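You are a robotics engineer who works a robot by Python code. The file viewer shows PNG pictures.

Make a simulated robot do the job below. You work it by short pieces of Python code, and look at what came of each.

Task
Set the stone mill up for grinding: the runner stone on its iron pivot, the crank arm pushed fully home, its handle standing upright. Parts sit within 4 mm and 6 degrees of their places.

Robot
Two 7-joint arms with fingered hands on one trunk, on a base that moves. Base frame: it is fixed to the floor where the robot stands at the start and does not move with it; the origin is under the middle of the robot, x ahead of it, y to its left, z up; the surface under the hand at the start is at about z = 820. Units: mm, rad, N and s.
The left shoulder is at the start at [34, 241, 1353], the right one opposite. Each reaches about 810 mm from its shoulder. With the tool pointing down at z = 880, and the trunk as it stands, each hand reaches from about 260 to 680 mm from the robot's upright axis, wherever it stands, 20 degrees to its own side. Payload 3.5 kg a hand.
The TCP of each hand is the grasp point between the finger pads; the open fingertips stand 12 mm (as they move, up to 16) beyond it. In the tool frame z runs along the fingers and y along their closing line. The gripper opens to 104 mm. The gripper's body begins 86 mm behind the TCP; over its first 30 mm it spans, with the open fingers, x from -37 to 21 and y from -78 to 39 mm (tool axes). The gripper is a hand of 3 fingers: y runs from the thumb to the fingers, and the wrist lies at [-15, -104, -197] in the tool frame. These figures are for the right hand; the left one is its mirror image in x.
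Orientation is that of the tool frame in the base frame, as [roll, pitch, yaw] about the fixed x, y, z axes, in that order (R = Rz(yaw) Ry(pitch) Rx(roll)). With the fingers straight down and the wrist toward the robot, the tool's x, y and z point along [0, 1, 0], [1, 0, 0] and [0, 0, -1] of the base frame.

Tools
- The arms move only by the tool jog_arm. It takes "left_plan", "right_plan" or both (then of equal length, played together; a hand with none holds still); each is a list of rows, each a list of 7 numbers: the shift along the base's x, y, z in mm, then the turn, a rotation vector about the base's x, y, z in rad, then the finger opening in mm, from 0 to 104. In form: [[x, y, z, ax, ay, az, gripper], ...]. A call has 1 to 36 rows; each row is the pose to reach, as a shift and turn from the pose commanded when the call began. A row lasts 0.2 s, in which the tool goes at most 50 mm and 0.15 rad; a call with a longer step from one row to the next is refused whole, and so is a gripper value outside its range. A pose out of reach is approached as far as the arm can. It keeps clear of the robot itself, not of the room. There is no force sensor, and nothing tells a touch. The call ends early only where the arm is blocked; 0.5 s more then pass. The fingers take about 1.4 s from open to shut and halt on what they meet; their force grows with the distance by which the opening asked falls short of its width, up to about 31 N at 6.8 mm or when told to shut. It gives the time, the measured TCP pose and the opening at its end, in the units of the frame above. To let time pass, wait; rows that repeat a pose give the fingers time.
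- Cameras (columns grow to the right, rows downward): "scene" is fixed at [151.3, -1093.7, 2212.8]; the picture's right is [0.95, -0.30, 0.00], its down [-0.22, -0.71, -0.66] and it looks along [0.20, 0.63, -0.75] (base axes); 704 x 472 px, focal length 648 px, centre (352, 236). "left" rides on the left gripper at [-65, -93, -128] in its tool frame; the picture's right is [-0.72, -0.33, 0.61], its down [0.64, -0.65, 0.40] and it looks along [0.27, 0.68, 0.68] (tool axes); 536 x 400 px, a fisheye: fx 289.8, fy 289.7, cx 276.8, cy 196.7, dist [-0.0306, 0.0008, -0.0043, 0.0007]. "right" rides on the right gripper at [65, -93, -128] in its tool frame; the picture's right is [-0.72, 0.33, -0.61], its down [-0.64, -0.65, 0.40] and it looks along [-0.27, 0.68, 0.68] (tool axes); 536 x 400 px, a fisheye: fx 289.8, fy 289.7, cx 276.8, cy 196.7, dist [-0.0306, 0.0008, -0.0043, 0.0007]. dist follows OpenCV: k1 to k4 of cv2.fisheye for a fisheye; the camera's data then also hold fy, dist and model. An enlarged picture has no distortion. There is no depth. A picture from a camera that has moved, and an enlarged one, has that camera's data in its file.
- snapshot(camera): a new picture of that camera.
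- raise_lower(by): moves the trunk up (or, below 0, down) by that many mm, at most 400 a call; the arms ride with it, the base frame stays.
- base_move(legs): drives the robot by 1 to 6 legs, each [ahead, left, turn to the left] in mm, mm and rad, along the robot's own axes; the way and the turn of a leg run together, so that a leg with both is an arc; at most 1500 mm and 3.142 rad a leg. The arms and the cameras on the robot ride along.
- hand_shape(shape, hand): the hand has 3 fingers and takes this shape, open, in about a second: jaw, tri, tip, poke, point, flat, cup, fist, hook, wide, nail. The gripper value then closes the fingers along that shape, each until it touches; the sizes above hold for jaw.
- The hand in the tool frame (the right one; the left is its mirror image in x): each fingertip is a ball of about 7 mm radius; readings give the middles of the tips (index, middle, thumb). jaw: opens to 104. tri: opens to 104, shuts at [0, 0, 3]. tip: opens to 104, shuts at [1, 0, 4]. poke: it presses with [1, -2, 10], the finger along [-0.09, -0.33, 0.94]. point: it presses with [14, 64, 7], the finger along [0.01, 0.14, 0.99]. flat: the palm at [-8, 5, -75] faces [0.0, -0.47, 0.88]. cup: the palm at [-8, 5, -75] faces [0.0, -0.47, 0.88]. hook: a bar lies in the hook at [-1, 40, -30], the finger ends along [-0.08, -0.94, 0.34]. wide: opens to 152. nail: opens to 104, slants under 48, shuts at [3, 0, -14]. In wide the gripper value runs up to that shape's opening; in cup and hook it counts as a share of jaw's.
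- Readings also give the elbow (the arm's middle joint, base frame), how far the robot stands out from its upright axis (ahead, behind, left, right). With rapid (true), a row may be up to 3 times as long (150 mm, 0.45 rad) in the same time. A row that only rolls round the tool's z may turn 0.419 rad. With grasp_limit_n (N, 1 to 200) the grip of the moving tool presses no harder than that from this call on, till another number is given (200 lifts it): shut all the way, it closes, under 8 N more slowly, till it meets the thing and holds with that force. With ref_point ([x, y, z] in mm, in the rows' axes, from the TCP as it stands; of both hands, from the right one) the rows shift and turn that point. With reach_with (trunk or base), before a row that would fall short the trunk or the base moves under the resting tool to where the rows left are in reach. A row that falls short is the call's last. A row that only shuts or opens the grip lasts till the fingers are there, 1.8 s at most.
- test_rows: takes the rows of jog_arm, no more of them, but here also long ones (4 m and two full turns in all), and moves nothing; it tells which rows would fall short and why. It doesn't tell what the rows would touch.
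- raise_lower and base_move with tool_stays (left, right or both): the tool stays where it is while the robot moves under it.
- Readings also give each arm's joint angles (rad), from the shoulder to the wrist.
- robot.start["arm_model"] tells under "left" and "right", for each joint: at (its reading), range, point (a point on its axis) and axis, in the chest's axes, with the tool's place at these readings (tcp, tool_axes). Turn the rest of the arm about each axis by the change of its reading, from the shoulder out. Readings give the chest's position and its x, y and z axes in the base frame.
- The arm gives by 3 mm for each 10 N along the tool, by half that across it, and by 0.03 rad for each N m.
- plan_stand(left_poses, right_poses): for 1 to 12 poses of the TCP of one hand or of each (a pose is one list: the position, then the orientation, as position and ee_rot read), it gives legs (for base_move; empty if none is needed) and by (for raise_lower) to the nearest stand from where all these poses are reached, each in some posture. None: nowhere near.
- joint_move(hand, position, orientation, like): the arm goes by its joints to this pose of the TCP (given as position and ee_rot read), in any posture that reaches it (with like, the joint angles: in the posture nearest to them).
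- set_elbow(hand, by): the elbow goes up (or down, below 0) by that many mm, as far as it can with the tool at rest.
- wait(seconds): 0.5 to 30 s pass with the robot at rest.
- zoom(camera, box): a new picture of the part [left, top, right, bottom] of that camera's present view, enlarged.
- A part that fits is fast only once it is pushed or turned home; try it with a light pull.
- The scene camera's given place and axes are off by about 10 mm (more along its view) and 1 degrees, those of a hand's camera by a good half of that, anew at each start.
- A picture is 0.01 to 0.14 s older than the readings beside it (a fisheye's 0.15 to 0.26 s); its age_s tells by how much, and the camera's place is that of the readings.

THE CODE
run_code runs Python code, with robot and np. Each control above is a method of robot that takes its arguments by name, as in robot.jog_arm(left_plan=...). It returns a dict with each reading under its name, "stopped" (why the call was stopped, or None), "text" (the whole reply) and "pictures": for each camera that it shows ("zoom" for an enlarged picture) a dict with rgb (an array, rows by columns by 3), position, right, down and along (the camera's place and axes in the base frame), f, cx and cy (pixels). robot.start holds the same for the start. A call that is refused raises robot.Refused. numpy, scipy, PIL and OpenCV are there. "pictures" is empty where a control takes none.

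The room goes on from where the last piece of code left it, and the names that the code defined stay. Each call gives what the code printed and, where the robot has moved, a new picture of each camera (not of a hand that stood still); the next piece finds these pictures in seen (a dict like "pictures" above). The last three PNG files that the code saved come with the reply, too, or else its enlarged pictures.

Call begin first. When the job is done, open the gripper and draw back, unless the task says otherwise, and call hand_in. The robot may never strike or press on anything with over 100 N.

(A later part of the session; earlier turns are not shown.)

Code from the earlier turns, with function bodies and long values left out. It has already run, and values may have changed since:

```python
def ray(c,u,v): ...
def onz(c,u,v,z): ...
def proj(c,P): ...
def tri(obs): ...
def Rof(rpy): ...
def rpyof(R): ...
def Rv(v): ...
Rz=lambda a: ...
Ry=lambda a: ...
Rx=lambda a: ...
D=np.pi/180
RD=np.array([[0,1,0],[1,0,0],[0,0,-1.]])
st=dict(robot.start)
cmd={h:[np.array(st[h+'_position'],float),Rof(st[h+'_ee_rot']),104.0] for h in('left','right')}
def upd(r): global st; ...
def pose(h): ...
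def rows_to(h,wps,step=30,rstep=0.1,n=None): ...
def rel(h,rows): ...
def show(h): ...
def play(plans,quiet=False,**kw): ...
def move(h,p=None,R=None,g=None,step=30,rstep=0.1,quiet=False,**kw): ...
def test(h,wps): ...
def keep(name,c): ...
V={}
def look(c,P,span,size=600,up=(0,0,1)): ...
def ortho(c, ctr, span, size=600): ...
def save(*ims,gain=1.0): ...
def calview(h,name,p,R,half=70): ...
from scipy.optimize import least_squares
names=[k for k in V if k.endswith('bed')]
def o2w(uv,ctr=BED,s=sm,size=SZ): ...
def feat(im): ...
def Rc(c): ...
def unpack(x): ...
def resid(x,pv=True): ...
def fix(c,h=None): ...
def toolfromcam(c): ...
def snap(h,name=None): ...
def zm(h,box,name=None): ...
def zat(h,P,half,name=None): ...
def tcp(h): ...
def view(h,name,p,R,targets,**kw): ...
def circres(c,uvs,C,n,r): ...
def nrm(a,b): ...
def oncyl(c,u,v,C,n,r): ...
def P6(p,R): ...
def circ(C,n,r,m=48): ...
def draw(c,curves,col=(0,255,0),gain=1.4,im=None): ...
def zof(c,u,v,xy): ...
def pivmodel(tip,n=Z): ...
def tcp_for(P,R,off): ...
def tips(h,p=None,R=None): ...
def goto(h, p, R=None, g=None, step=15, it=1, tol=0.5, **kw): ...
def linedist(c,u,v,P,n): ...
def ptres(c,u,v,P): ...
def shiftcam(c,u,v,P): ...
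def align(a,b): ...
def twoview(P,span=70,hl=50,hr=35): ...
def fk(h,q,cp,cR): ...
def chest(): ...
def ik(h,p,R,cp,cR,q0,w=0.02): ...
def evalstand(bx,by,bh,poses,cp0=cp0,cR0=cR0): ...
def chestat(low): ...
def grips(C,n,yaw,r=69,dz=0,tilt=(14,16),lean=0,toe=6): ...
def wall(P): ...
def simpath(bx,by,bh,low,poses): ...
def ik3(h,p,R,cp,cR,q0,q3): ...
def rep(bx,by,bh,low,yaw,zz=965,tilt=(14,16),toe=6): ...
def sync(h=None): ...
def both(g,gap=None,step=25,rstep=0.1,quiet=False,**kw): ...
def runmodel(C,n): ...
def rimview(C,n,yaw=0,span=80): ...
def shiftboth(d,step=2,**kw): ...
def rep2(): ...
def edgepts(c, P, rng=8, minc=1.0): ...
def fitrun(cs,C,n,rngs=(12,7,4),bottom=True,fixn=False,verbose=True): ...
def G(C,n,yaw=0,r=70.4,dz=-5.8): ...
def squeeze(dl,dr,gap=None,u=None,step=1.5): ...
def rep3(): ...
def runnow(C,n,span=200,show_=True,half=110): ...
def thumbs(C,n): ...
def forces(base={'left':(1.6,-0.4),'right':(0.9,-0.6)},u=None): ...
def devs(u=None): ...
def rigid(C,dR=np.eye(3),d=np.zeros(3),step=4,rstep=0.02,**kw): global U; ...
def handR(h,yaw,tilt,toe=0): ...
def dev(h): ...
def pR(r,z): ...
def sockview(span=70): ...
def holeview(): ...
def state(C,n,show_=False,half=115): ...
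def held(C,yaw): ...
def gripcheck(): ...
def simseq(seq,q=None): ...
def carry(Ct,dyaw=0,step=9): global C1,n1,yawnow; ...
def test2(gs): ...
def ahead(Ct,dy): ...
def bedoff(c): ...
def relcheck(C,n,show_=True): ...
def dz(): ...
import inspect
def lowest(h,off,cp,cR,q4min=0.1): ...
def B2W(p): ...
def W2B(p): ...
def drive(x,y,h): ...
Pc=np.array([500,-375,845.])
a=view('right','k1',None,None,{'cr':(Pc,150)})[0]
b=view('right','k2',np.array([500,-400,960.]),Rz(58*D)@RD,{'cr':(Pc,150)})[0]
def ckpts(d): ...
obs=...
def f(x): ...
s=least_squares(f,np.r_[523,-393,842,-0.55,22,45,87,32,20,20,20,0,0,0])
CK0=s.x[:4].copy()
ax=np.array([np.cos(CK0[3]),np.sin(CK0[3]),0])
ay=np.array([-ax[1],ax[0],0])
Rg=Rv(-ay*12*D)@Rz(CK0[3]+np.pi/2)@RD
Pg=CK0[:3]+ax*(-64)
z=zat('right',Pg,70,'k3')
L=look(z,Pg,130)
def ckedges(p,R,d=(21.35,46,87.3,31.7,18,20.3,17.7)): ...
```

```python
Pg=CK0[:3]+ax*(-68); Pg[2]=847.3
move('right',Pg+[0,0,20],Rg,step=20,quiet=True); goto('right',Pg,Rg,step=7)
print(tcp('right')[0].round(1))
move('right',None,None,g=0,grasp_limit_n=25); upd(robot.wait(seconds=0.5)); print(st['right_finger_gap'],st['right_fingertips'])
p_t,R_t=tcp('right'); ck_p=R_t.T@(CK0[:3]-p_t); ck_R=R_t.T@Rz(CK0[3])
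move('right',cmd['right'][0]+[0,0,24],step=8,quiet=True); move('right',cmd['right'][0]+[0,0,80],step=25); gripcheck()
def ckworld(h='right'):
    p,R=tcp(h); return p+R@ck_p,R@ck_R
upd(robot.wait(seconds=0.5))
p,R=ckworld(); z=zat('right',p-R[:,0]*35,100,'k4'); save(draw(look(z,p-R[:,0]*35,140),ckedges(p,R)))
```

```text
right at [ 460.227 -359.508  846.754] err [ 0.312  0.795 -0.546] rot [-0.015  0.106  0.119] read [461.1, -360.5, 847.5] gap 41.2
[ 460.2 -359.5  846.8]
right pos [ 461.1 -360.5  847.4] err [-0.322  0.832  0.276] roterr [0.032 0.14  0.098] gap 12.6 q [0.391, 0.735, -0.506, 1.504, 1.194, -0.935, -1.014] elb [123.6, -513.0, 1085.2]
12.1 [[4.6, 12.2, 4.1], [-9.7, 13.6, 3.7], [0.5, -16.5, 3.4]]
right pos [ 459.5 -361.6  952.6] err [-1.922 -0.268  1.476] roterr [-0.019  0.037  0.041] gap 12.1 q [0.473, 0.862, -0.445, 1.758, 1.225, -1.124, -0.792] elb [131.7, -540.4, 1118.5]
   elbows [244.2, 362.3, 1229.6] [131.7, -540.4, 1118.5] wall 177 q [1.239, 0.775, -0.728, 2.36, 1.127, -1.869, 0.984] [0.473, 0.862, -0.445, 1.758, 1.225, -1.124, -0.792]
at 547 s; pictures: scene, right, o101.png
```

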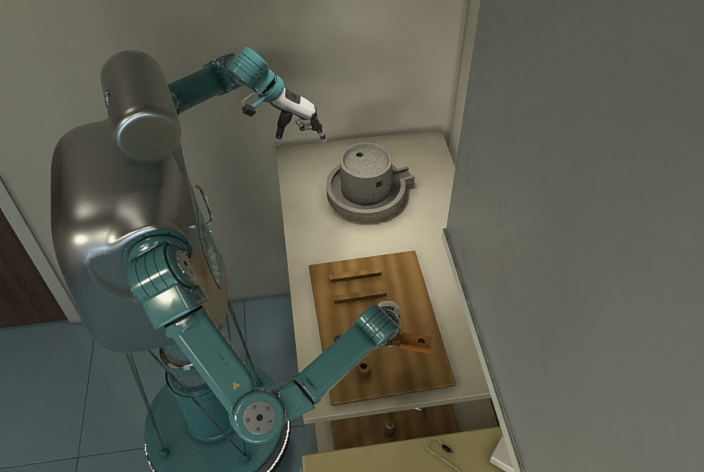

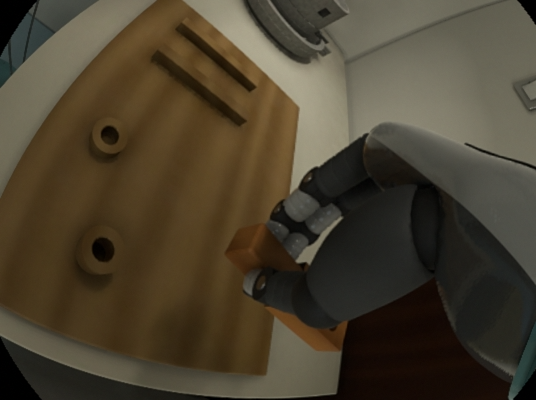

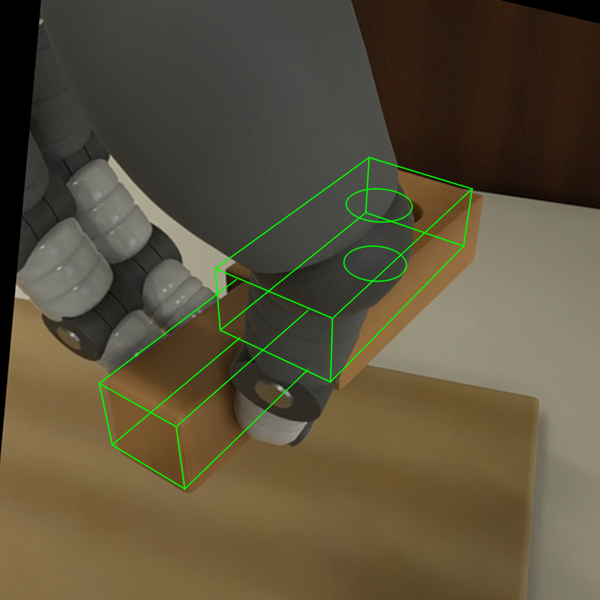

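```python
CKD=(21.35,46,87.3,31.7,18,20.3,19)
def fitck(obs,p0,R0,wp=0.15,wr=5):
    P=ckpts(CKD)
    def f(x):
        R=Rv(x[3:])@R0;o=[]
        for c,k,u,v in obs:
            Q=p0+x[:3]+R@P[k]; dist=np.linalg.norm(Q-c['position'])
            o+=list((proj(c,Q)[0]-[u,v])*dist/c['f'])
        return np.r_[o,x[:3]*wp,x[3:]*wr]
    s=least_squares(f,np.zeros(6)); print('fit shift',s.x[:3].round(1),'rot',(s.x[3:]/D).round(1),'res',np.abs(s.fun[:-6]).max().round(2))
    return p0+s.x[:3],Rv(s.x[3:])@R0
def setck(p,R,h='right'):
    global ck_p,ck_R
    pt,Rt=tcp(h); ck_p=Rt.T@(p-pt); ck_R=Rt.T@R
def tcp_for_ck(p,R):
    Rt=R@ck_R.T; return p-Rt@ck_p,Rt
L=look(z,p-R[:,0]*35,140)
p2,R2=fitck([(L,'tLt',108,385),(L,'tRt',186,426),(L,'tRb',190,492),(L,'tLb',119,447),(L,'eRt',483,196),(L,'eRb',474,258),(L,'sRb',338,389),(L,'sLt',222,271)],p,R)
setck(p2,R2); print(ck_p.round(1),ck_R.round(3))
# standing pose: X down, Y = closing direction at yaw -15
Yw=np.array([np.cos(-15*D),np.sin(-15*D),0]);Xw=np.array([0,0,-1.]);Rst=np.c_[Xw,Yw,np.cross(Xw,Yw)]
Pst=np.array([525,-225,833+21.35])
pt,Rt=tcp_for_ck(Pst+[0,0,60],Rst); print(pt,Rt.round(2))
move('right',(510,-260,1000),Rz(-15*D-(CK0[3]+np.pi/2))@Rg,step=30,rstep=0.12); gripcheck()
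move('right',pt,Rt,step=30,rstep=0.12); gripcheck()
```

```text
fit shift [-1.  -2.9 -1.5] rot [ 0.7  0.8 -0.9] res 0.74
[-65.6  -4.   20.2] [[-0.974 -0.019 -0.224]
 [-0.018  1.    -0.005]
 [ 0.224 -0.001 -0.975]]
[ 526.419 -230.513  982.871] [[ 0.04  0.97  0.25]
 [ 0.22 -0.25  0.94]
 [ 0.97  0.02 -0.22]]
right pos [ 508.8 -260.8 1000.8] err [-1.2 -0.8  0.8] roterr [ 0.068 -0.285 -0.003] gap 12.4 q [0.709, 0.232, -0.623, 1.747, -0.054, -1.824, 0.693] elb [221.5, -371.4, 1074.6]
   elbows [244.2, 362.3, 1229.6] [221.5, -371.4, 1074.6] wall 177 q [1.239, 0.775, -0.728, 2.36, 1.127, -1.869, 0.984] [0.709, 0.232, -0.623, 1.747, -0.054, -1.824, 0.693]
right pos [ 525.1 -229.8  983.4] err [-1.319  0.713  0.529] roterr [ 0.082 -0.144 -0.096] gap 12.5 q [0.206, 0.227, -0.01, 1.529, 1.415, -0.7, 0.208] elb [95.0, -386.4, 1011.0]
   elbows [244.2, 362.3, 1229.6] [95.0, -386.4, 1011.0] wall 177 q [1.237, 0.775, -0.728, 2.36, 1.126, -1.869, 0.984] [0.206, 0.227, -0.01, 1.529, 1.415, -0.7, 0.208]
at 553 s; pictures: scene, right
```

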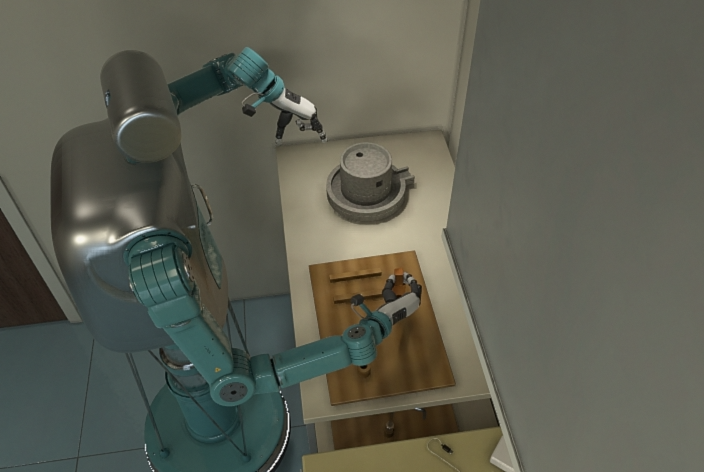

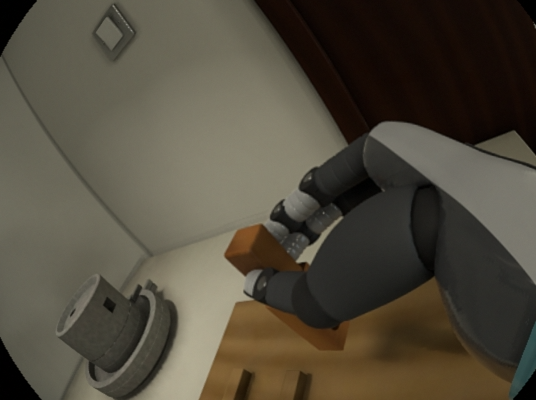

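```python
pt,Rt=tcp_for_ck(Pst+[0,0,5],Rst)
goto('right',pt,Rt,step=15); gripcheck()
p,R=ckworld(); zl=zat('left',p+[0,0,30],45,'k5'); L=look(zl,p+[0,0,30],160); save(draw(L,ckedges(p,R)))
```

```text
right at [ 526.586 -230.829  929.013] err [ 0.167 -0.316  1.142] rot [-0.017 -0.107  0.025] read [528.2, -229.7, 931.4] gap 12.6
   elbows [243.9, 359.7, 1228.4] [100.4, -379.7, 1009.6] wall 179 q [1.241, 0.775, -0.728, 2.358, 1.127, -1.871, 0.986] [0.23, 0.204, -0.026, 1.316, 1.623, -0.677, -0.087]
at 556 s; pictures: scene, right, o102.png
```

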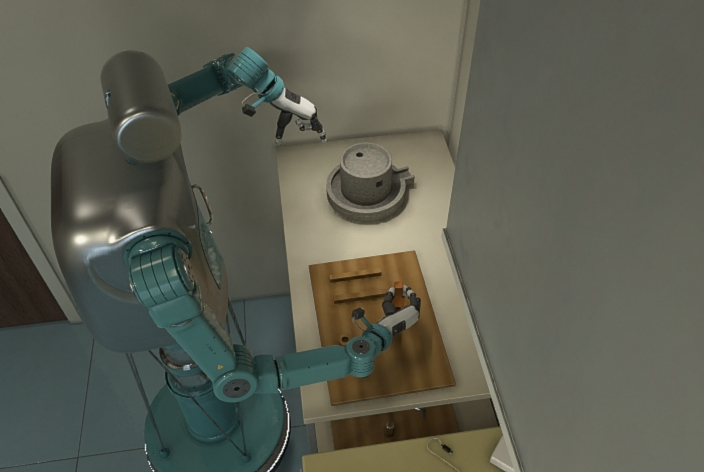

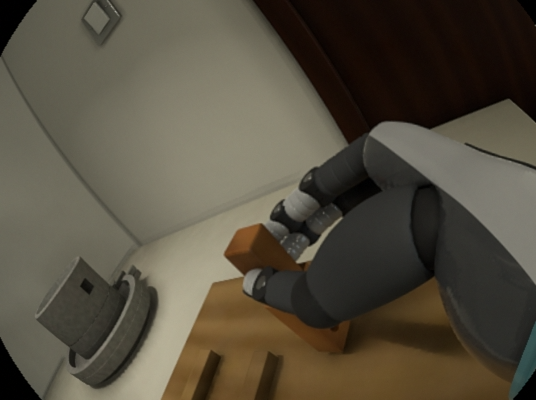

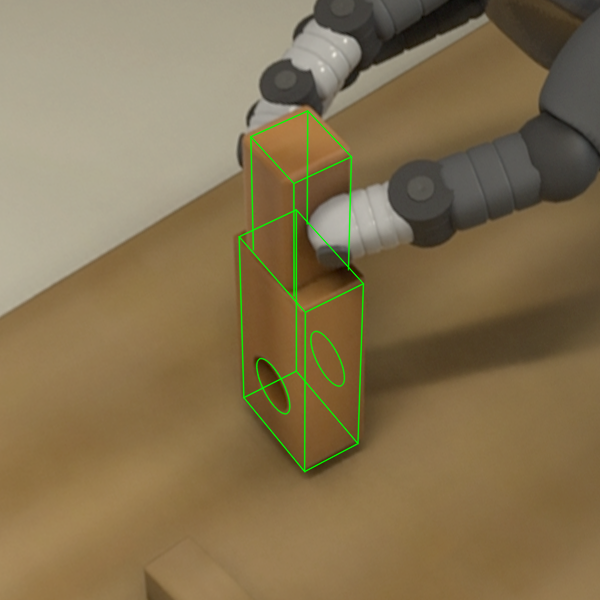

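```python
move('right',cmd['right'][0]+[0,0,-6.5],step=3); upd(robot.wait(seconds=0.5))
p,R=ckworld(); print(p)
move('right',None,None,g=30,quiet=True); move('right',None,None,g=60,quiet=True)
move('right',cmd['right'][0]+[0,0,70],step=18); gripcheck()
zl=zat('left',p+[0,0,30],45,'k6'); L=look(zl,p+[0,0,30],160); save(draw(L,ckedges(Pst,Rst)))
```

```text
right pos [ 527.7 -229.4  923.6] err [-1.017  1.329 -0.104] roterr [ 0.002 -0.274 -0.022] gap 12.4 q [0.239, 0.218, -0.051, 1.283, 1.676, -0.661, -0.131] elb [103.2, -382.4, 1013.7]
[ 526.515 -225.291  855.218]
right pos [ 525.8 -231.2  994.8] err [-2.917 -0.471  1.096] roterr [-0.138 -0.067 -0.214] gap 58.9 q [0.218, 0.332, -0.115, 1.56, 1.456, -0.609, 0.29] elb [92.9, -413.5, 1021.0]
   elbows [241.4, 361.5, 1228.8] [92.9, -413.5, 1021.0] wall 178 q [1.237, 0.775, -0.728, 2.36, 1.126, -1.869, 0.984] [0.218, 0.332, -0.115, 1.56, 1.456, -0.609, 0.29]
at 561 s; pictures: scene, right, o103.png
```

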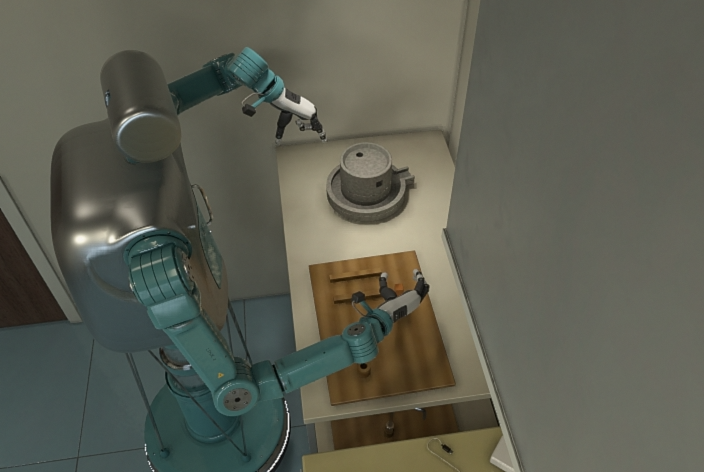

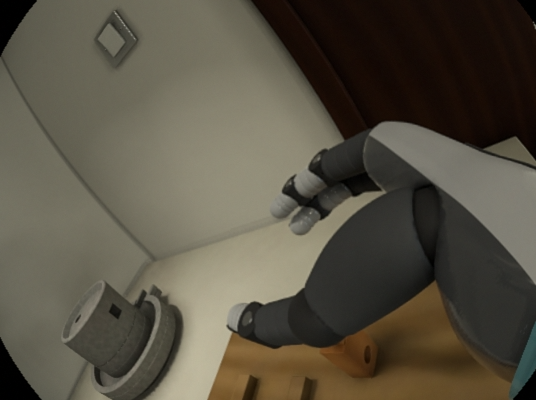

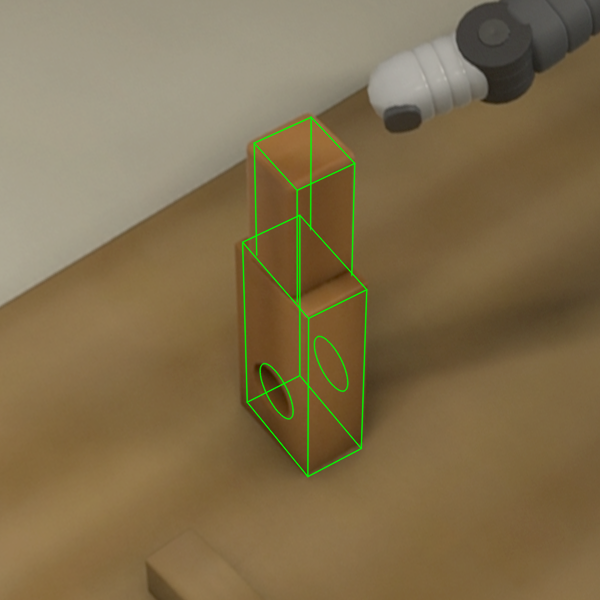

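```python
Rtop=Rz(75*D)@RD
move('right',(525,-228,1020),None,step=25,quiet=True)
move('right',(525,-228,1000),Rtop,g=44,step=25,rstep=0.12); upd(robot.wait(seconds=0.8)); gripcheck()
Pm=Pst+[0,0,35]
zr=zat('right',Pm,100,'k7'); Lr=look(zr,Pm,140,700); zl=zat('left',Pm,40,'k7l'); Ll=look(zl,Pm,140,700)
save(draw(Lr,ckedges(Pst,Rst)),Ll,gain=1.2)
```

```text
right pos [ 524.2 -226.3 1001.4] err [-0.8  1.7  1.4] roterr [-0.162 -0.253  0.126] gap 44.3 q [0.96, 0.45, -0.672, 1.302, 1.286, -1.408, -0.826] elb [254.1, -435.3, 1140.0]
   elbows [241.4, 361.5, 1228.8] [254.1, -435.3, 1140.0] wall 178 q [1.237, 0.775, -0.728, 2.36, 1.126, -1.869, 0.984] [0.96, 0.449, -0.67, 1.299, 1.288, -1.408, -0.826]
at 567 s; pictures: scene, right, o104.png
```

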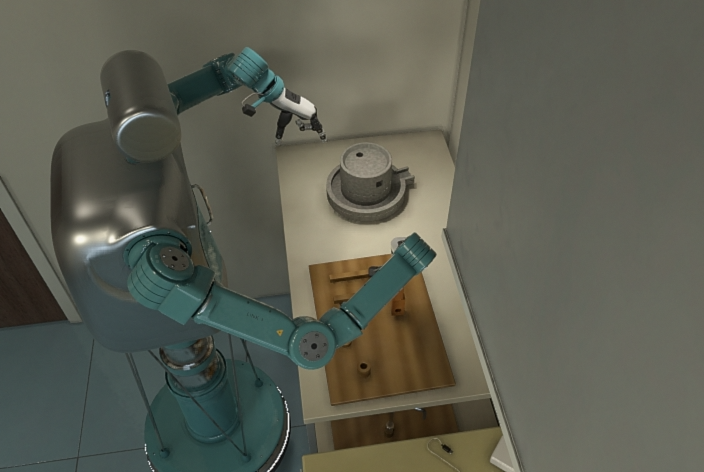

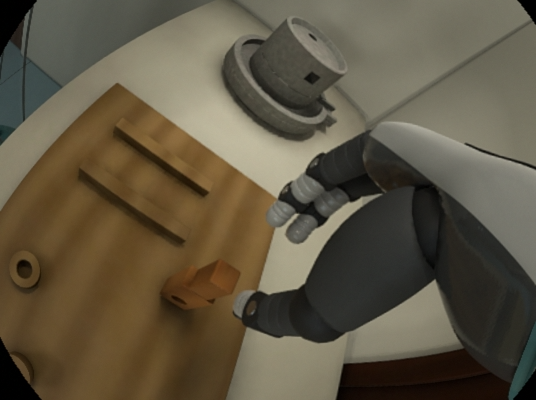

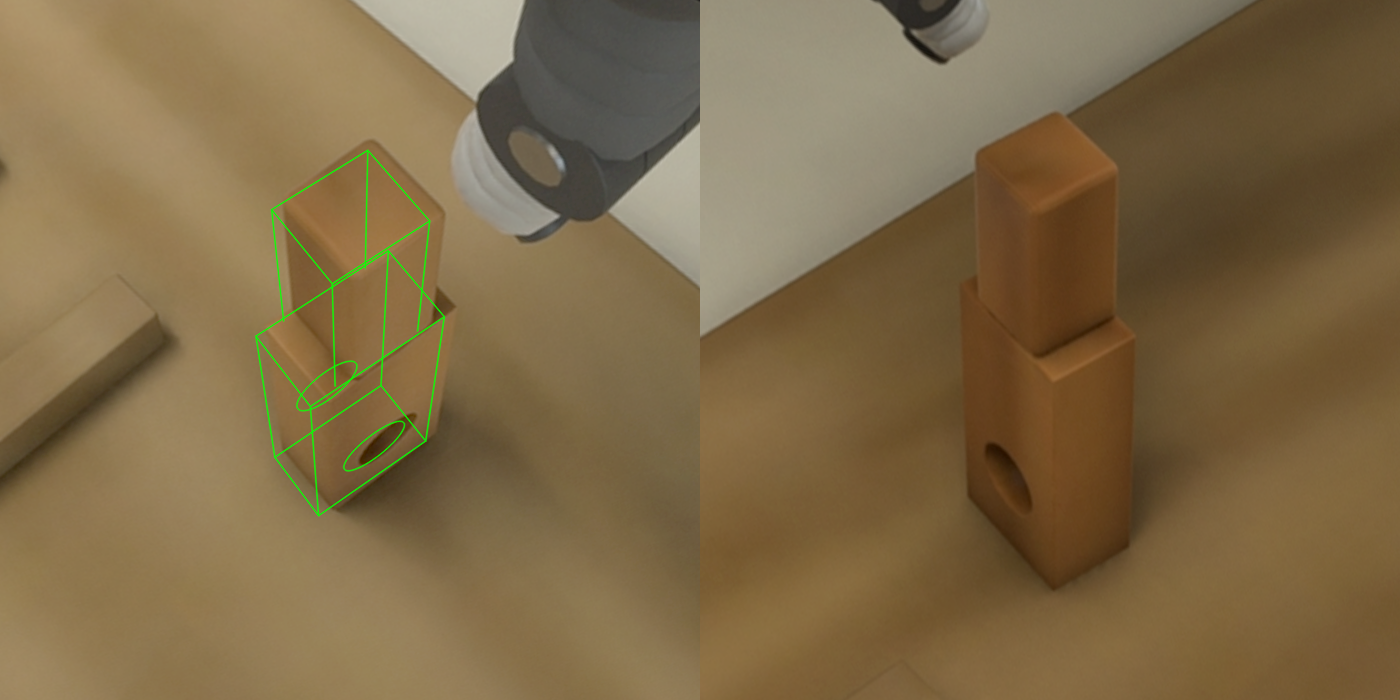

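```python
obs=[(Lr,'tRb',283,203),(Lr,'tLb',372,139),(Lr,'tLt',445,213),(Lr,'tRt',347,280),(Lr,'sRb',268,328),(Lr,'sRt',325,400),(Lr,'sLt',457,306),(Lr,'eRt',335,510),(Lr,'eRb',287,452),(Lr,'ht',388,436),
(Ll,'tLb',275,153),(Ll,'tLt',361,111),(Ll,'tRt',417,168),(Ll,'tRb',327,213),(Ll,'sLb',260,283),(Ll,'sRb',354,383),(Ll,'sRt',435,334),(Ll,'eLb',267,495),(Ll,'eRb',354,590),(Ll,'eRt',429,546),(Ll,'hb',308,478)]
def f(x):
    P=ckpts(x[4:11]);R=Rz(x[3])@Rst;o=[]
    for c,k,u,v in obs:
        Q=x[:3]+R@P[k]+(x[11:14] if c is Ll else 0)
        o+=list((proj(c,Q)[0]-[u,v])/5)
    return np.r_[o,x[11:14]*0.3]
s=least_squares(f,np.r_[Pst,0,CKD,0,0,0]);print(s.x.round(2),np.abs(s.fun).max())
Pst2=s.x[:3].copy();Rst2=Rz(s.x[3])@Rst; CKDfit=s.x[4:11].copy()
print('tcp',tcp('right')[0])
move('right',None,None,g=16,quiet=True);upd(robot.wait(seconds=0.5));print('jaw',st['right_finger_gap'],st['right_fingertips'])
upd(robot.hand_shape(shape='tri',hand='right'));cmd['right'][2]=104
move('right',None,None,g=16,quiet=True);upd(robot.wait(seconds=0.5));print('tri',st['right_finger_gap'],st['right_fingertips'])
```

```text
[ 528.55 -224.95  852.61    0.04   22.02   45.69   86.79   31.79   19.43   20.12   19.92   -1.51   -1.17    0.79] 1.4432089024959283
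tcp [ 524.76  -226.434  999.479]
jaw 16.8 [[6.2, 15.1, 3.0], [-10.9, 15.3, 4.5], [-0.3, -16.1, 2.8]]
tri 15.4 [[7.4, 15.6, 4.3], [-9.4, 14.0, 4.1], [-0.3, -15.7, 2.4]]
at 573 s; pictures: scene, right
```

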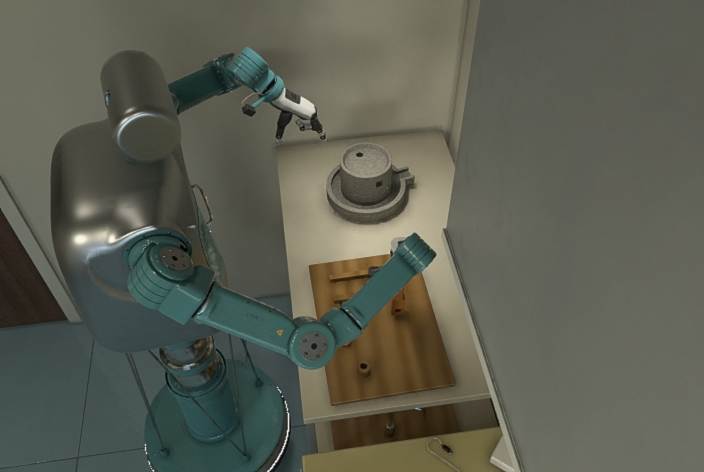

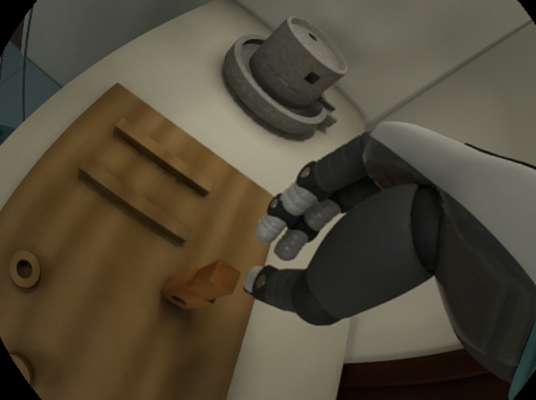

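```python
CKD=(22,45.6,86.9,31.8,19.8,20.2,20)
def ckedges(p,R):
    P={k:p+R@v for k,v in ckpts(CKD).items()};e,s_,t,w,T,tw,tt=CKD
    cs=[np.array([P[k] for k in ks]) for ks in (('eLt','eRt','sRt','sLt','eLt'),('eLb','eRb','sRb','sLb','eLb'),('eLt','eLb'),('eRt','eRb'),('sLt','sLb'),('sRt','sRb'),('tLt','tRt','tRb','tLb','tLt'))]
    for k in('tLt','tRt','tRb','tLb'): cs.append(np.array([P[k],P[k]+R[:,0]*(t-s_)]))
    return cs+[circ(P['ht'],R[:,2],8.4),circ(P['hb'],R[:,2],8.4)]
move('right',None,None,g=38,quiet=True)
Rtop=Rz(75*D+s.x[3])@RD
Pg=Pst2+[0,0,86.9-8.5+3.5]+Rtop@np.array([1.0,1.0,0])
goto('right',Pg+[0,0,25],Rtop,step=20)
goto('right',Pg,Rtop,step=8)
Pm=Pst2+[0,0,75]
zr=zat('right',Pm,90,'k8'); Lr=look(zr,Pm,80,600); zl=zat('left',Pm,30,'k8l'); Ll=look(zl,Pm,80,600)
save(draw(Lr,ckedges(Pst2,Rst2)),Ll,gain=1.2)
```

```text
right at [ 527.883 -224.366  960.773] err [ 0.095 -0.61   1.267] rot [-0.019  0.     0.108] read [527.8, -224.4, 961.7] gap 36.5
right at [ 529.274 -223.464  935.595] err [1.486 0.292 1.088] rot [ 0.011 -0.054  0.131] read [529.1, -225.4, 934.6] gap 36.5
at 578 s; pictures: scene, right, o105.png
```

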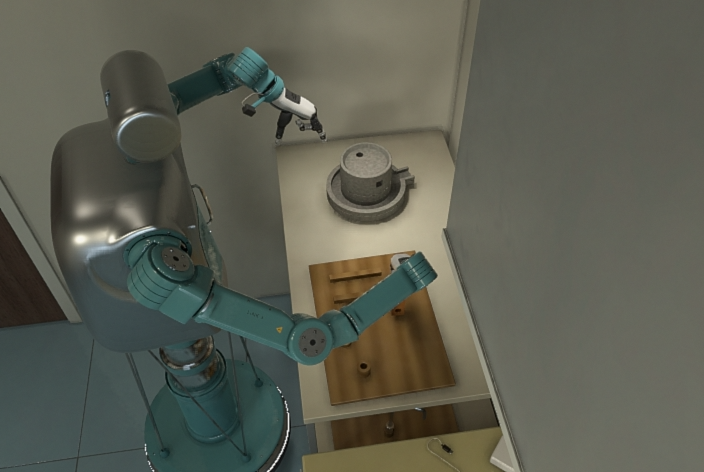

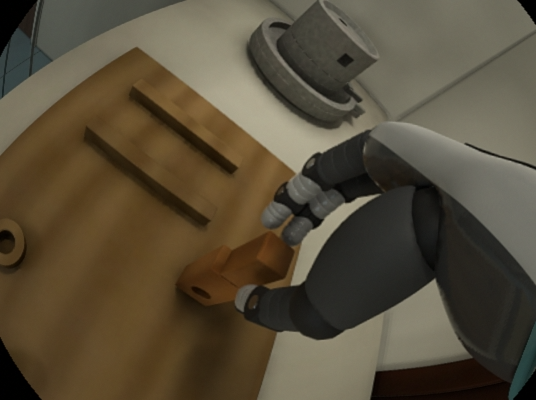

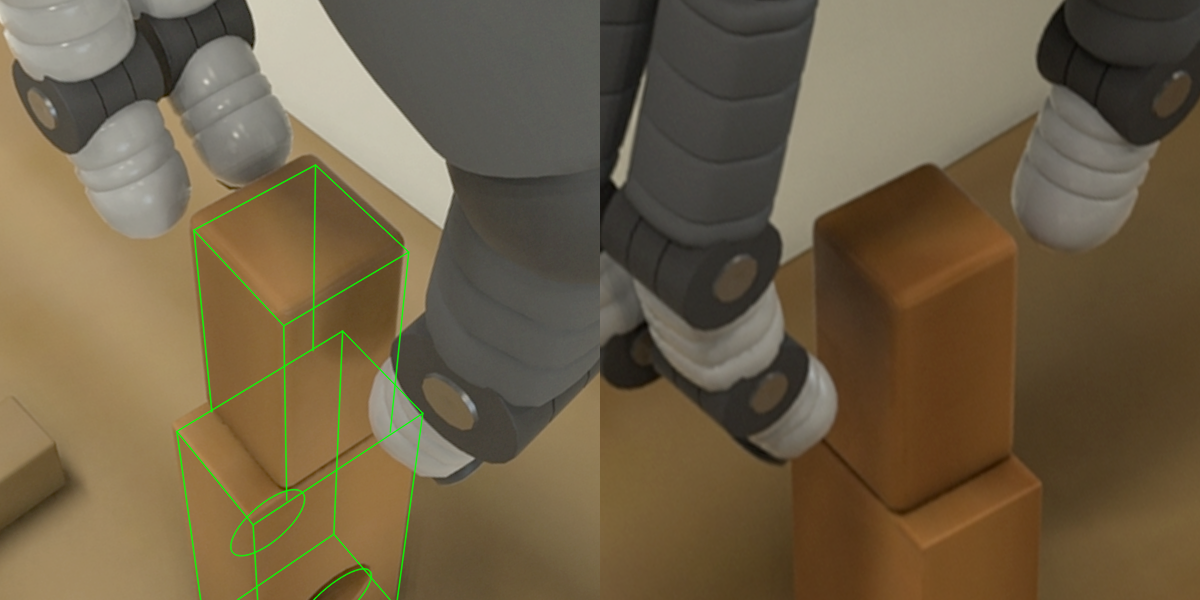

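```python
p2,R2=fitck([(Lr,'tRb',189,217),(Lr,'tLb',310,153),(Lr,'tLt',408,237),(Lr,'tRt',286,313),(Lr,'sRb',174,424),(Lr,'sRt',253,517)],Pst2,Rst2,wr=100)
pt,Rt=tcp('right')
for t in st['right_fingertips']: print((R2.T@(pt+Rt@np.array(t)-p2)).round(1))
for nm,o in (('index',[(Lr,135,185),(Ll,185,408)]),('thumb',[(Lr,425,425),(Ll,478,195)])):
    Q,e=tri(o); print(nm,(R2.T@(Q-p2)).round(1),e)
Pst2,Rst2=p2,R2
```

```text
fit shift [-0.1  0.1  2.2] rot [-0.1 -0.   0.1] res 0.5
[-76.7  -7.2 -27.4]
[-77.2   9.  -26.4]
[-77.3   0.3  25.9]
index [-77.9  -9.6 -25.9] [1.3, 1.3]
thumb [-78.6  -2.3  27.9] [0.0, 0.0]
at 578 s; pictures: none, as the robot has not moved
```

```python
move('right',cmd['right'][0]+[0,0,0.8],None,g=24,quiet=True)
move('right',None,None,g=0,grasp_limit_n=200); upd(robot.wait(seconds=0.5)); print(st['right_finger_gap'],st['right_fingertips'])
setck(Pst2,Rst2)
move('right',cmd['right'][0]+[0,0,16],step=8,quiet=True); move('right',cmd['right'][0]+[0,0,50],step=25); upd(robot.wait(seconds=1.0)); print(st['right_finger_gap'],st['right_fingertips'])
p,R=ckworld(); Pm=p-R[:,0]*35
zr=zat('right',Pm,90,'k9'); Lr=look(zr,Pm,110,700); zl=zat('left',Pm,45,'k9l'); Ll=look(zl,Pm,140,700)
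save(draw(Lr,ckedges(p,R)),draw(Ll,ckedges(p,R)),gain=1.1); save(Lr,Ll,gain=1.3)
```

```text
right pos [ 527.6 -225.7  936.6] err [-3.156 -0.76   1.795] roterr [0.101 0.036 0.227] gap 16.6 q [0.916, 0.382, -0.693, 1.11, 1.281, -1.318, -1.021] elb [253.7, -413.8, 1123.6]
16.0 [[7.4, 15.2, 4.2], [-10.5, 13.8, 2.9], [0.0, -13.8, 2.4]]
right pos [ 528.8 -223.2 1001.6] err [-1.956  1.74   0.795] roterr [-0.046 -0.049  0.112] gap 15.7 q [0.986, 0.417, -0.668, 1.232, 1.297, -1.429, -0.892] elb [263.8, -420.9, 1145.2]
15.7 [[7.9, 14.7, 3.8], [-7.6, 13.7, 2.6], [0.0, -13.8, 2.4]]
at 583 s; pictures: scene, right, o106.png, o107.png
```

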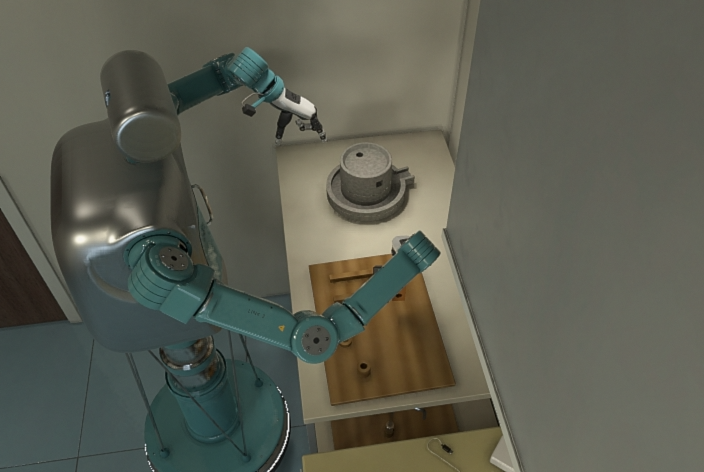

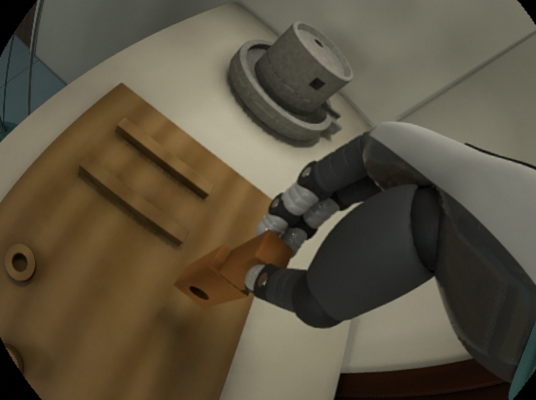

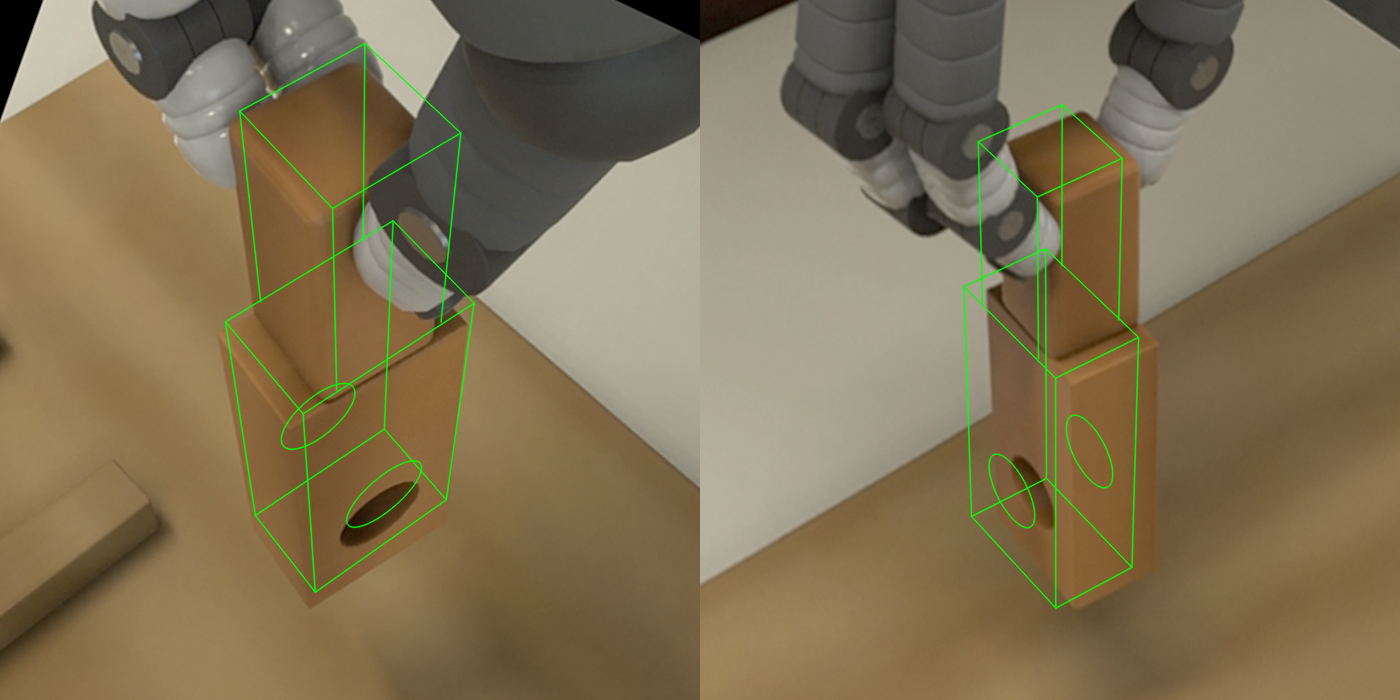

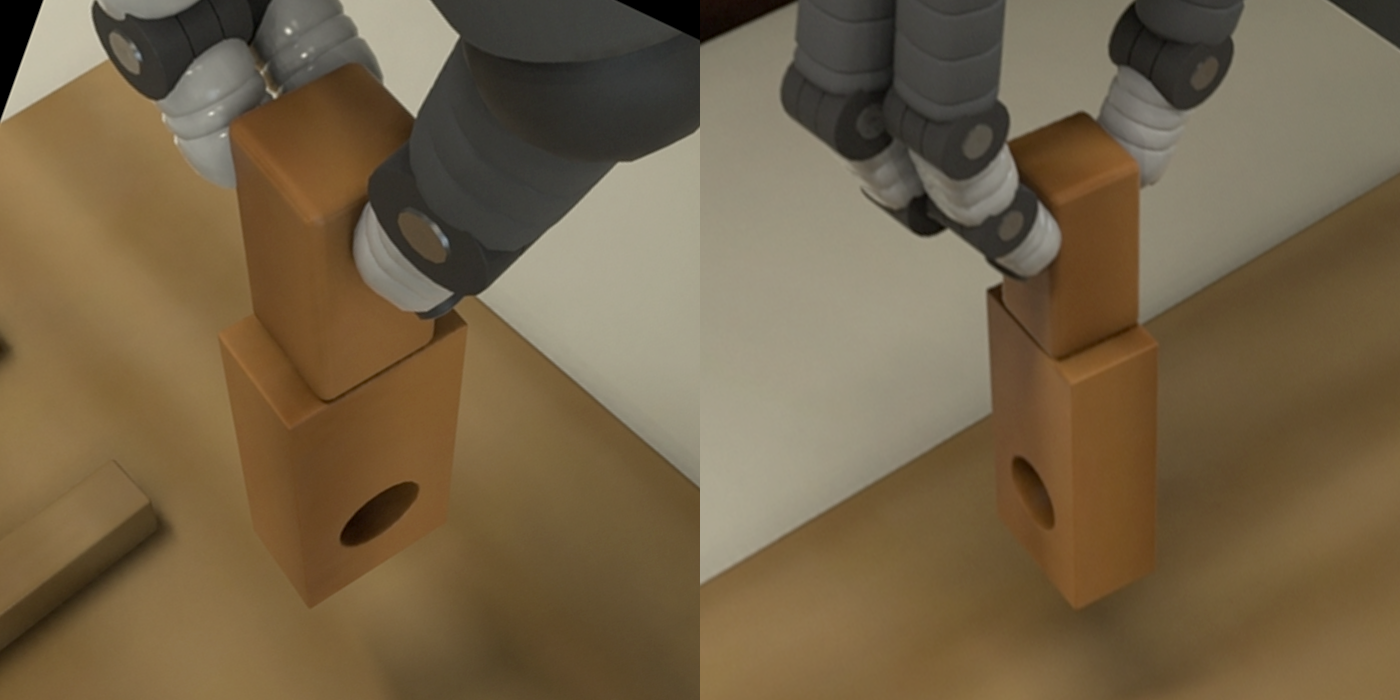

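```python
oR=[(Lr,'tRb',229,124),(Lr,'tLb',356,60),(Lr,'tRt',314,224),(Lr,'sRb',219,337),(Lr,'sRt',291,429),(Lr,'sLt',467,324),(Lr,'eRb',253,530),(Lr,'eRt',310,608),(Lr,'eLt',447,522),(Lr,'ht',379.5,513.5)]
oL=[(Ll,'sLb',287,290),(Ll,'sRb',373,385),(Ll,'sRt',458,344),(Ll,'eLb',298,518),(Ll,'eRb',377,609),(Ll,'eRt',455,571),(Ll,'hb',333,492),(Ll,'tLt',386,111),(Ll,'tRt',439,166),(Ll,'tRb',352,205)]
pa,Ra=fitck(oR,p,R,wp=0.03,wr=1); pb,Rb=fitck(oL,p,R,wp=0.03,wr=1); pc,Rc=fitck(oR+oL,p,R,wp=0.03,wr=1)
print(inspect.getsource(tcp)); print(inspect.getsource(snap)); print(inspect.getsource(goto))
setck(pa,Ra); print(ck_p.round(1),ck_R.round(3))
pt,Rt=tcp('right')
for t in st['right_fingertips']: print((Ra.T@(pt+Rt@np.array(t)-pa)).round(1))
```

```text
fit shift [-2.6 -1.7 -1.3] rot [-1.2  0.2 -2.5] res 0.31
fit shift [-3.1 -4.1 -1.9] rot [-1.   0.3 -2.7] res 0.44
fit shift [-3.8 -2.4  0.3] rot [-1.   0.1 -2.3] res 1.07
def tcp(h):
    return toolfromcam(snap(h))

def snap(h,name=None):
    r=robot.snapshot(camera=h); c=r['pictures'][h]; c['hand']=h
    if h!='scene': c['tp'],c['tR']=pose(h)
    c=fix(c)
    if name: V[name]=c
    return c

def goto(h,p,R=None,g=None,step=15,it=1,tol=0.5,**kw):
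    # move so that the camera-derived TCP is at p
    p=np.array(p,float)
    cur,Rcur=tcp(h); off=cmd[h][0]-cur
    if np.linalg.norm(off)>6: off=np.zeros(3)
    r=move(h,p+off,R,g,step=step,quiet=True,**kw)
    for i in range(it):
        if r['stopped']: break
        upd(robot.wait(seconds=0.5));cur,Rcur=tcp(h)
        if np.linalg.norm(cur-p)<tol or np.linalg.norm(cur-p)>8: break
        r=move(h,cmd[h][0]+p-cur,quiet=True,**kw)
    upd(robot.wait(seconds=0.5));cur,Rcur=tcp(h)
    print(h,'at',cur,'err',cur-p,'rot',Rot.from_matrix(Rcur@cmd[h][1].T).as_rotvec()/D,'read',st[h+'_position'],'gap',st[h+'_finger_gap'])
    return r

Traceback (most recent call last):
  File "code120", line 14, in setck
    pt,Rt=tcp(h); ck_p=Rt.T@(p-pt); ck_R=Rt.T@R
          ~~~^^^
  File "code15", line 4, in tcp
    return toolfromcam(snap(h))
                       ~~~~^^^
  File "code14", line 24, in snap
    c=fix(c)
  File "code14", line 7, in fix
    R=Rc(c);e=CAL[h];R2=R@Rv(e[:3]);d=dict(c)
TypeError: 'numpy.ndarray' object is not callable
at 583 s; pictures: none, as the robot has not moved
```

```python
import types
G=globals(); used={}
for n,fn in list(G.items()):
    if isinstance(fn,types.FunctionType) and fn.__code__.co_filename.startswith('code'):
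        def names(co):
            s_=set(co.co_names)
            for k in co.co_consts:
                if isinstance(k,types.CodeType): s_|=names(k)
            return s_
        for m in names(fn.__code__):
            if m in G and not isinstance(G[m],(types.FunctionType,types.ModuleType)): used.setdefault(m,[]).append(n)
print({k:v[:4] for k,v in used.items()})
print([n for n,fn in G.items() if isinstance(fn,types.FunctionType)])
```

```text
{'Rot': ['Rof', 'rpyof', 'Rv', 'sync'], 'st': ['upd', 'pose', 'show', 'tips'], 'cmd': ['sync', 'rows_to', 'rel', 'show'], 'T': ['rows_to', 'rel', 'show', 'resid'], 'D': ['show', 'goto', 'grips', 'evalstand'], 'robot': ['play', 'test', 'snap', 'calview'], 'views': ['keep'], 'V': ['snap', 'zm', 'resid', '_snap'], 'cnt': ['save'], 'BED': ['calview', 'bedoff', 'relcheck'], 'Ll': ['f'], 'obs': ['f', 'resid'], 'Rst': ['f'], 'r_': ['f', 'ik', 'ik3', 'relcheck'], 'Rc': ['resid', 'fix'], 'use': ['resid'], 'CAL': ['fix'], 'MOUNT': ['toolfromcam'], 'AM': ['fk', 'ik', 'ik3', 'lowest'], 'x': ['ik', 'ik3', 'fitrun', 'bedoff'], 'Z': ['grips', 'rep', 'rimview', 'rep3'], 'RD': ['grips', 'handR'], 'RF': ['runmodel', 'fitrun'], 'RH': ['runmodel', 'fitrun', 'relcheck'], 'RO': ['runmodel', 'fitrun'], 'DI': ['runmodel', 'fitrun'], 'DF': ['runmodel', 'fitrun'], 'RI': ['runmodel', 'fitrun'], 'U': ['squeeze', 'forces', 'devs', 'rigid'], 'Rn': ['rep3'], 'RC': ['rep3', 'dev', 'pR', 'sockview'], 'RR': ['pR'], 'thm': ['pR'], 'uR': ['pR', 'sockview'], 'sk': ['sockview'], 'FH': ['holeview'], 'GR': ['held'], 'n1': ['carry'], 'C1': ['carry', 'ahead'], 'yawnow': ['carry'], 'CKD': ['ckedges', 'fitck'], 'ck_R': ['ckworld', 'setck', 'tcp_for_ck'], 'ck_p': ['ckworld', 'setck', 'tcp_for_ck']}
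['ray', 'onz', 'proj', 'tri', 'Rof', 'rpyof', 'Rv', 'Rz', 'Ry', 'Rx', 'upd', 'sync', 'pose', 'rows_to', 'rel', 'show', 'play', 'move', 'test', 'keep', 'snap', 'zm', 'zat', 'look', 'ortho', 'save', 'calview', 'least_squares', 'names', 'o2w', 'feat', 'f', 'unpack', 'resid', 'fix', 'toolfromcam', '_snap', '_zm', 'tcp', 'view', 'circres', 'nrm', 'oncyl', 'P6', 'circ', 'draw', 'zof', 'pivmodel', 'tcp_for', 'tips', 'goto', 'linedist', 'ptres', 'shiftcam', 'dz', 'align', 'twoview', 'fk', 'chest', 'ik', 'grips', 'evalstand', 'chestat', 'wall', 'simpath', 'ik3', 'rep', 'both', 'runmodel', 'rimview', 'shiftboth', 'rep2', 'edgepts', 'fitrun', 'squeeze', 'rep3', 'runnow', 'forces', 'thumbs', 'devs', 'rigid', 'handR', 'dev', 'pR', 'sockview', 'holeview', 'state', 'held', 'simseq', 'gripcheck', 'minimize', 'carry', 'test2', 'ahead', 'bedoff', 'relcheck', 'lowest', 'B2W', 'W2B', 'drive', 'ckpts', 'ckedges', 'ckworld', 'fitck', 'setck', 'tcp_for_ck']
at 583 s; pictures: none, as the robot has not moved
```

```python
def Rc(c): return np.array([c['right'],c['down'],c['along']],float).T
cc=snap('right'); print(np.array(cc['position'])-np.array(Lr['position']))
setck(pa,Ra); print(ck_p.round(1),ck_R.round(3))
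pt,Rt=tcp('right')
for t in st['right_fingertips']: print((Ra.T@(pt+Rt@np.array(t)-pa)).round(1))
V['ckref']=zm('right',[150,200,330,330]); save(V['ckref'],gain=1.3)
```

```text
[-0. -0. -0.]
[ 1.2 -2.5 82. ] [[-0.001 -0.999  0.044]
 [-0.024 -0.044 -0.999]
 [ 1.    -0.003 -0.024]]
[-78.6  -7.3 -14.9]
[-79.7   8.3 -14.6]
[-79.3   1.9  13.2]
at 583 s; pictures: o108.png
```

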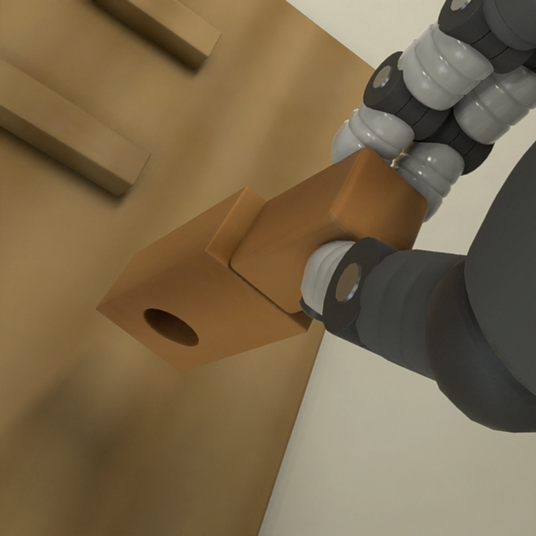

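```python
RK_O=np.array([231,-414.5,0]);RK_u=np.array([0.168,0.986,0]);RK_n=np.array([-0.986,0.168,0])
def sd(P): P=np.array(P,float)-RK_O; return np.stack([P@RK_u,P@RK_n,P[...,2]],-1)
def W(s_,d_,z_): return RK_O+RK_u*s_+RK_n*d_+np.array([0,0,z_])
def armpts(h):
    cp,cR=chest(); P,Rt,pts,_=fk(h,np.array(st[h+'_joint angles']),cp,cR)
    cam=P+Rt@np.array([65 if h=='right' else -65,-93,-128])
    return np.array([pts[1],pts[3],pts[5],cam,P])
def clr():
    for h in('left','right'):
        P=armpts(h); print('  ',h,'(s,d,z) sh/elb/wr/cam/tcp',' '.join(str(tuple(int(round(v)) for v in r_)) for r_ in sd(P)),'wall',round(min(wall(q_) for q_ in P)) if h=='left' else '', 'q',np.round(st[h+'_joint angles'],2))
move('right',(430,-330,1060),Rz(20*D)@RD,step=35,rstep=0.12); clr()
drive(-300,-130,15*D); clr()
```

```text
right pos [ 428.2 -329.9 1059.8] err [-1.8  0.1 -0.2] roterr [ 0.129 -0.355 -0.221] gap 15.7 q [0.578, 0.906, -0.412, 2.189, 0.894, -1.452, 0.431] elb [143.7, -549.8, 1140.2]
   left (s,d,z) sh/elb/wr/cam/tcp (533, 301, 1298) (765, 118, 1229) (548, 41, 1389) (467, 36, 1319) (524, -62, 1191) wall 180 q [ 1.24  0.78 -0.73  2.36  1.13 -1.87  0.98]
   right (s,d,z) sh/elb/wr/cam/tcp (59, 220, 1298) (-148, 64, 1141) (51, -95, 1258) (126, -66, 1189) (116, -180, 1061) wall  q [ 0.58  0.91 -0.41  2.19  0.89 -1.45  0.43]
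drive None [-295.3, -134.7, 0.263]
   left (s,d,z) sh/elb/wr/cam/tcp (429, 627, 1296) (700, 510, 1228) (511, 380, 1387) (433, 354, 1318) (513, 274, 1190) wall 247 q [ 1.24  0.78 -0.73  2.36  1.13 -1.87  0.99]
   right (s,d,z) sh/elb/wr/cam/tcp (-8, 426, 1297) (-167, 221, 1139) (66, 118, 1256) (131, 166, 1187) (151, 54, 1059) wall  q [ 0.58  0.9  -0.42  2.18  0.9  -1.46  0.43]
at 588 s; pictures: scene, right, left
```

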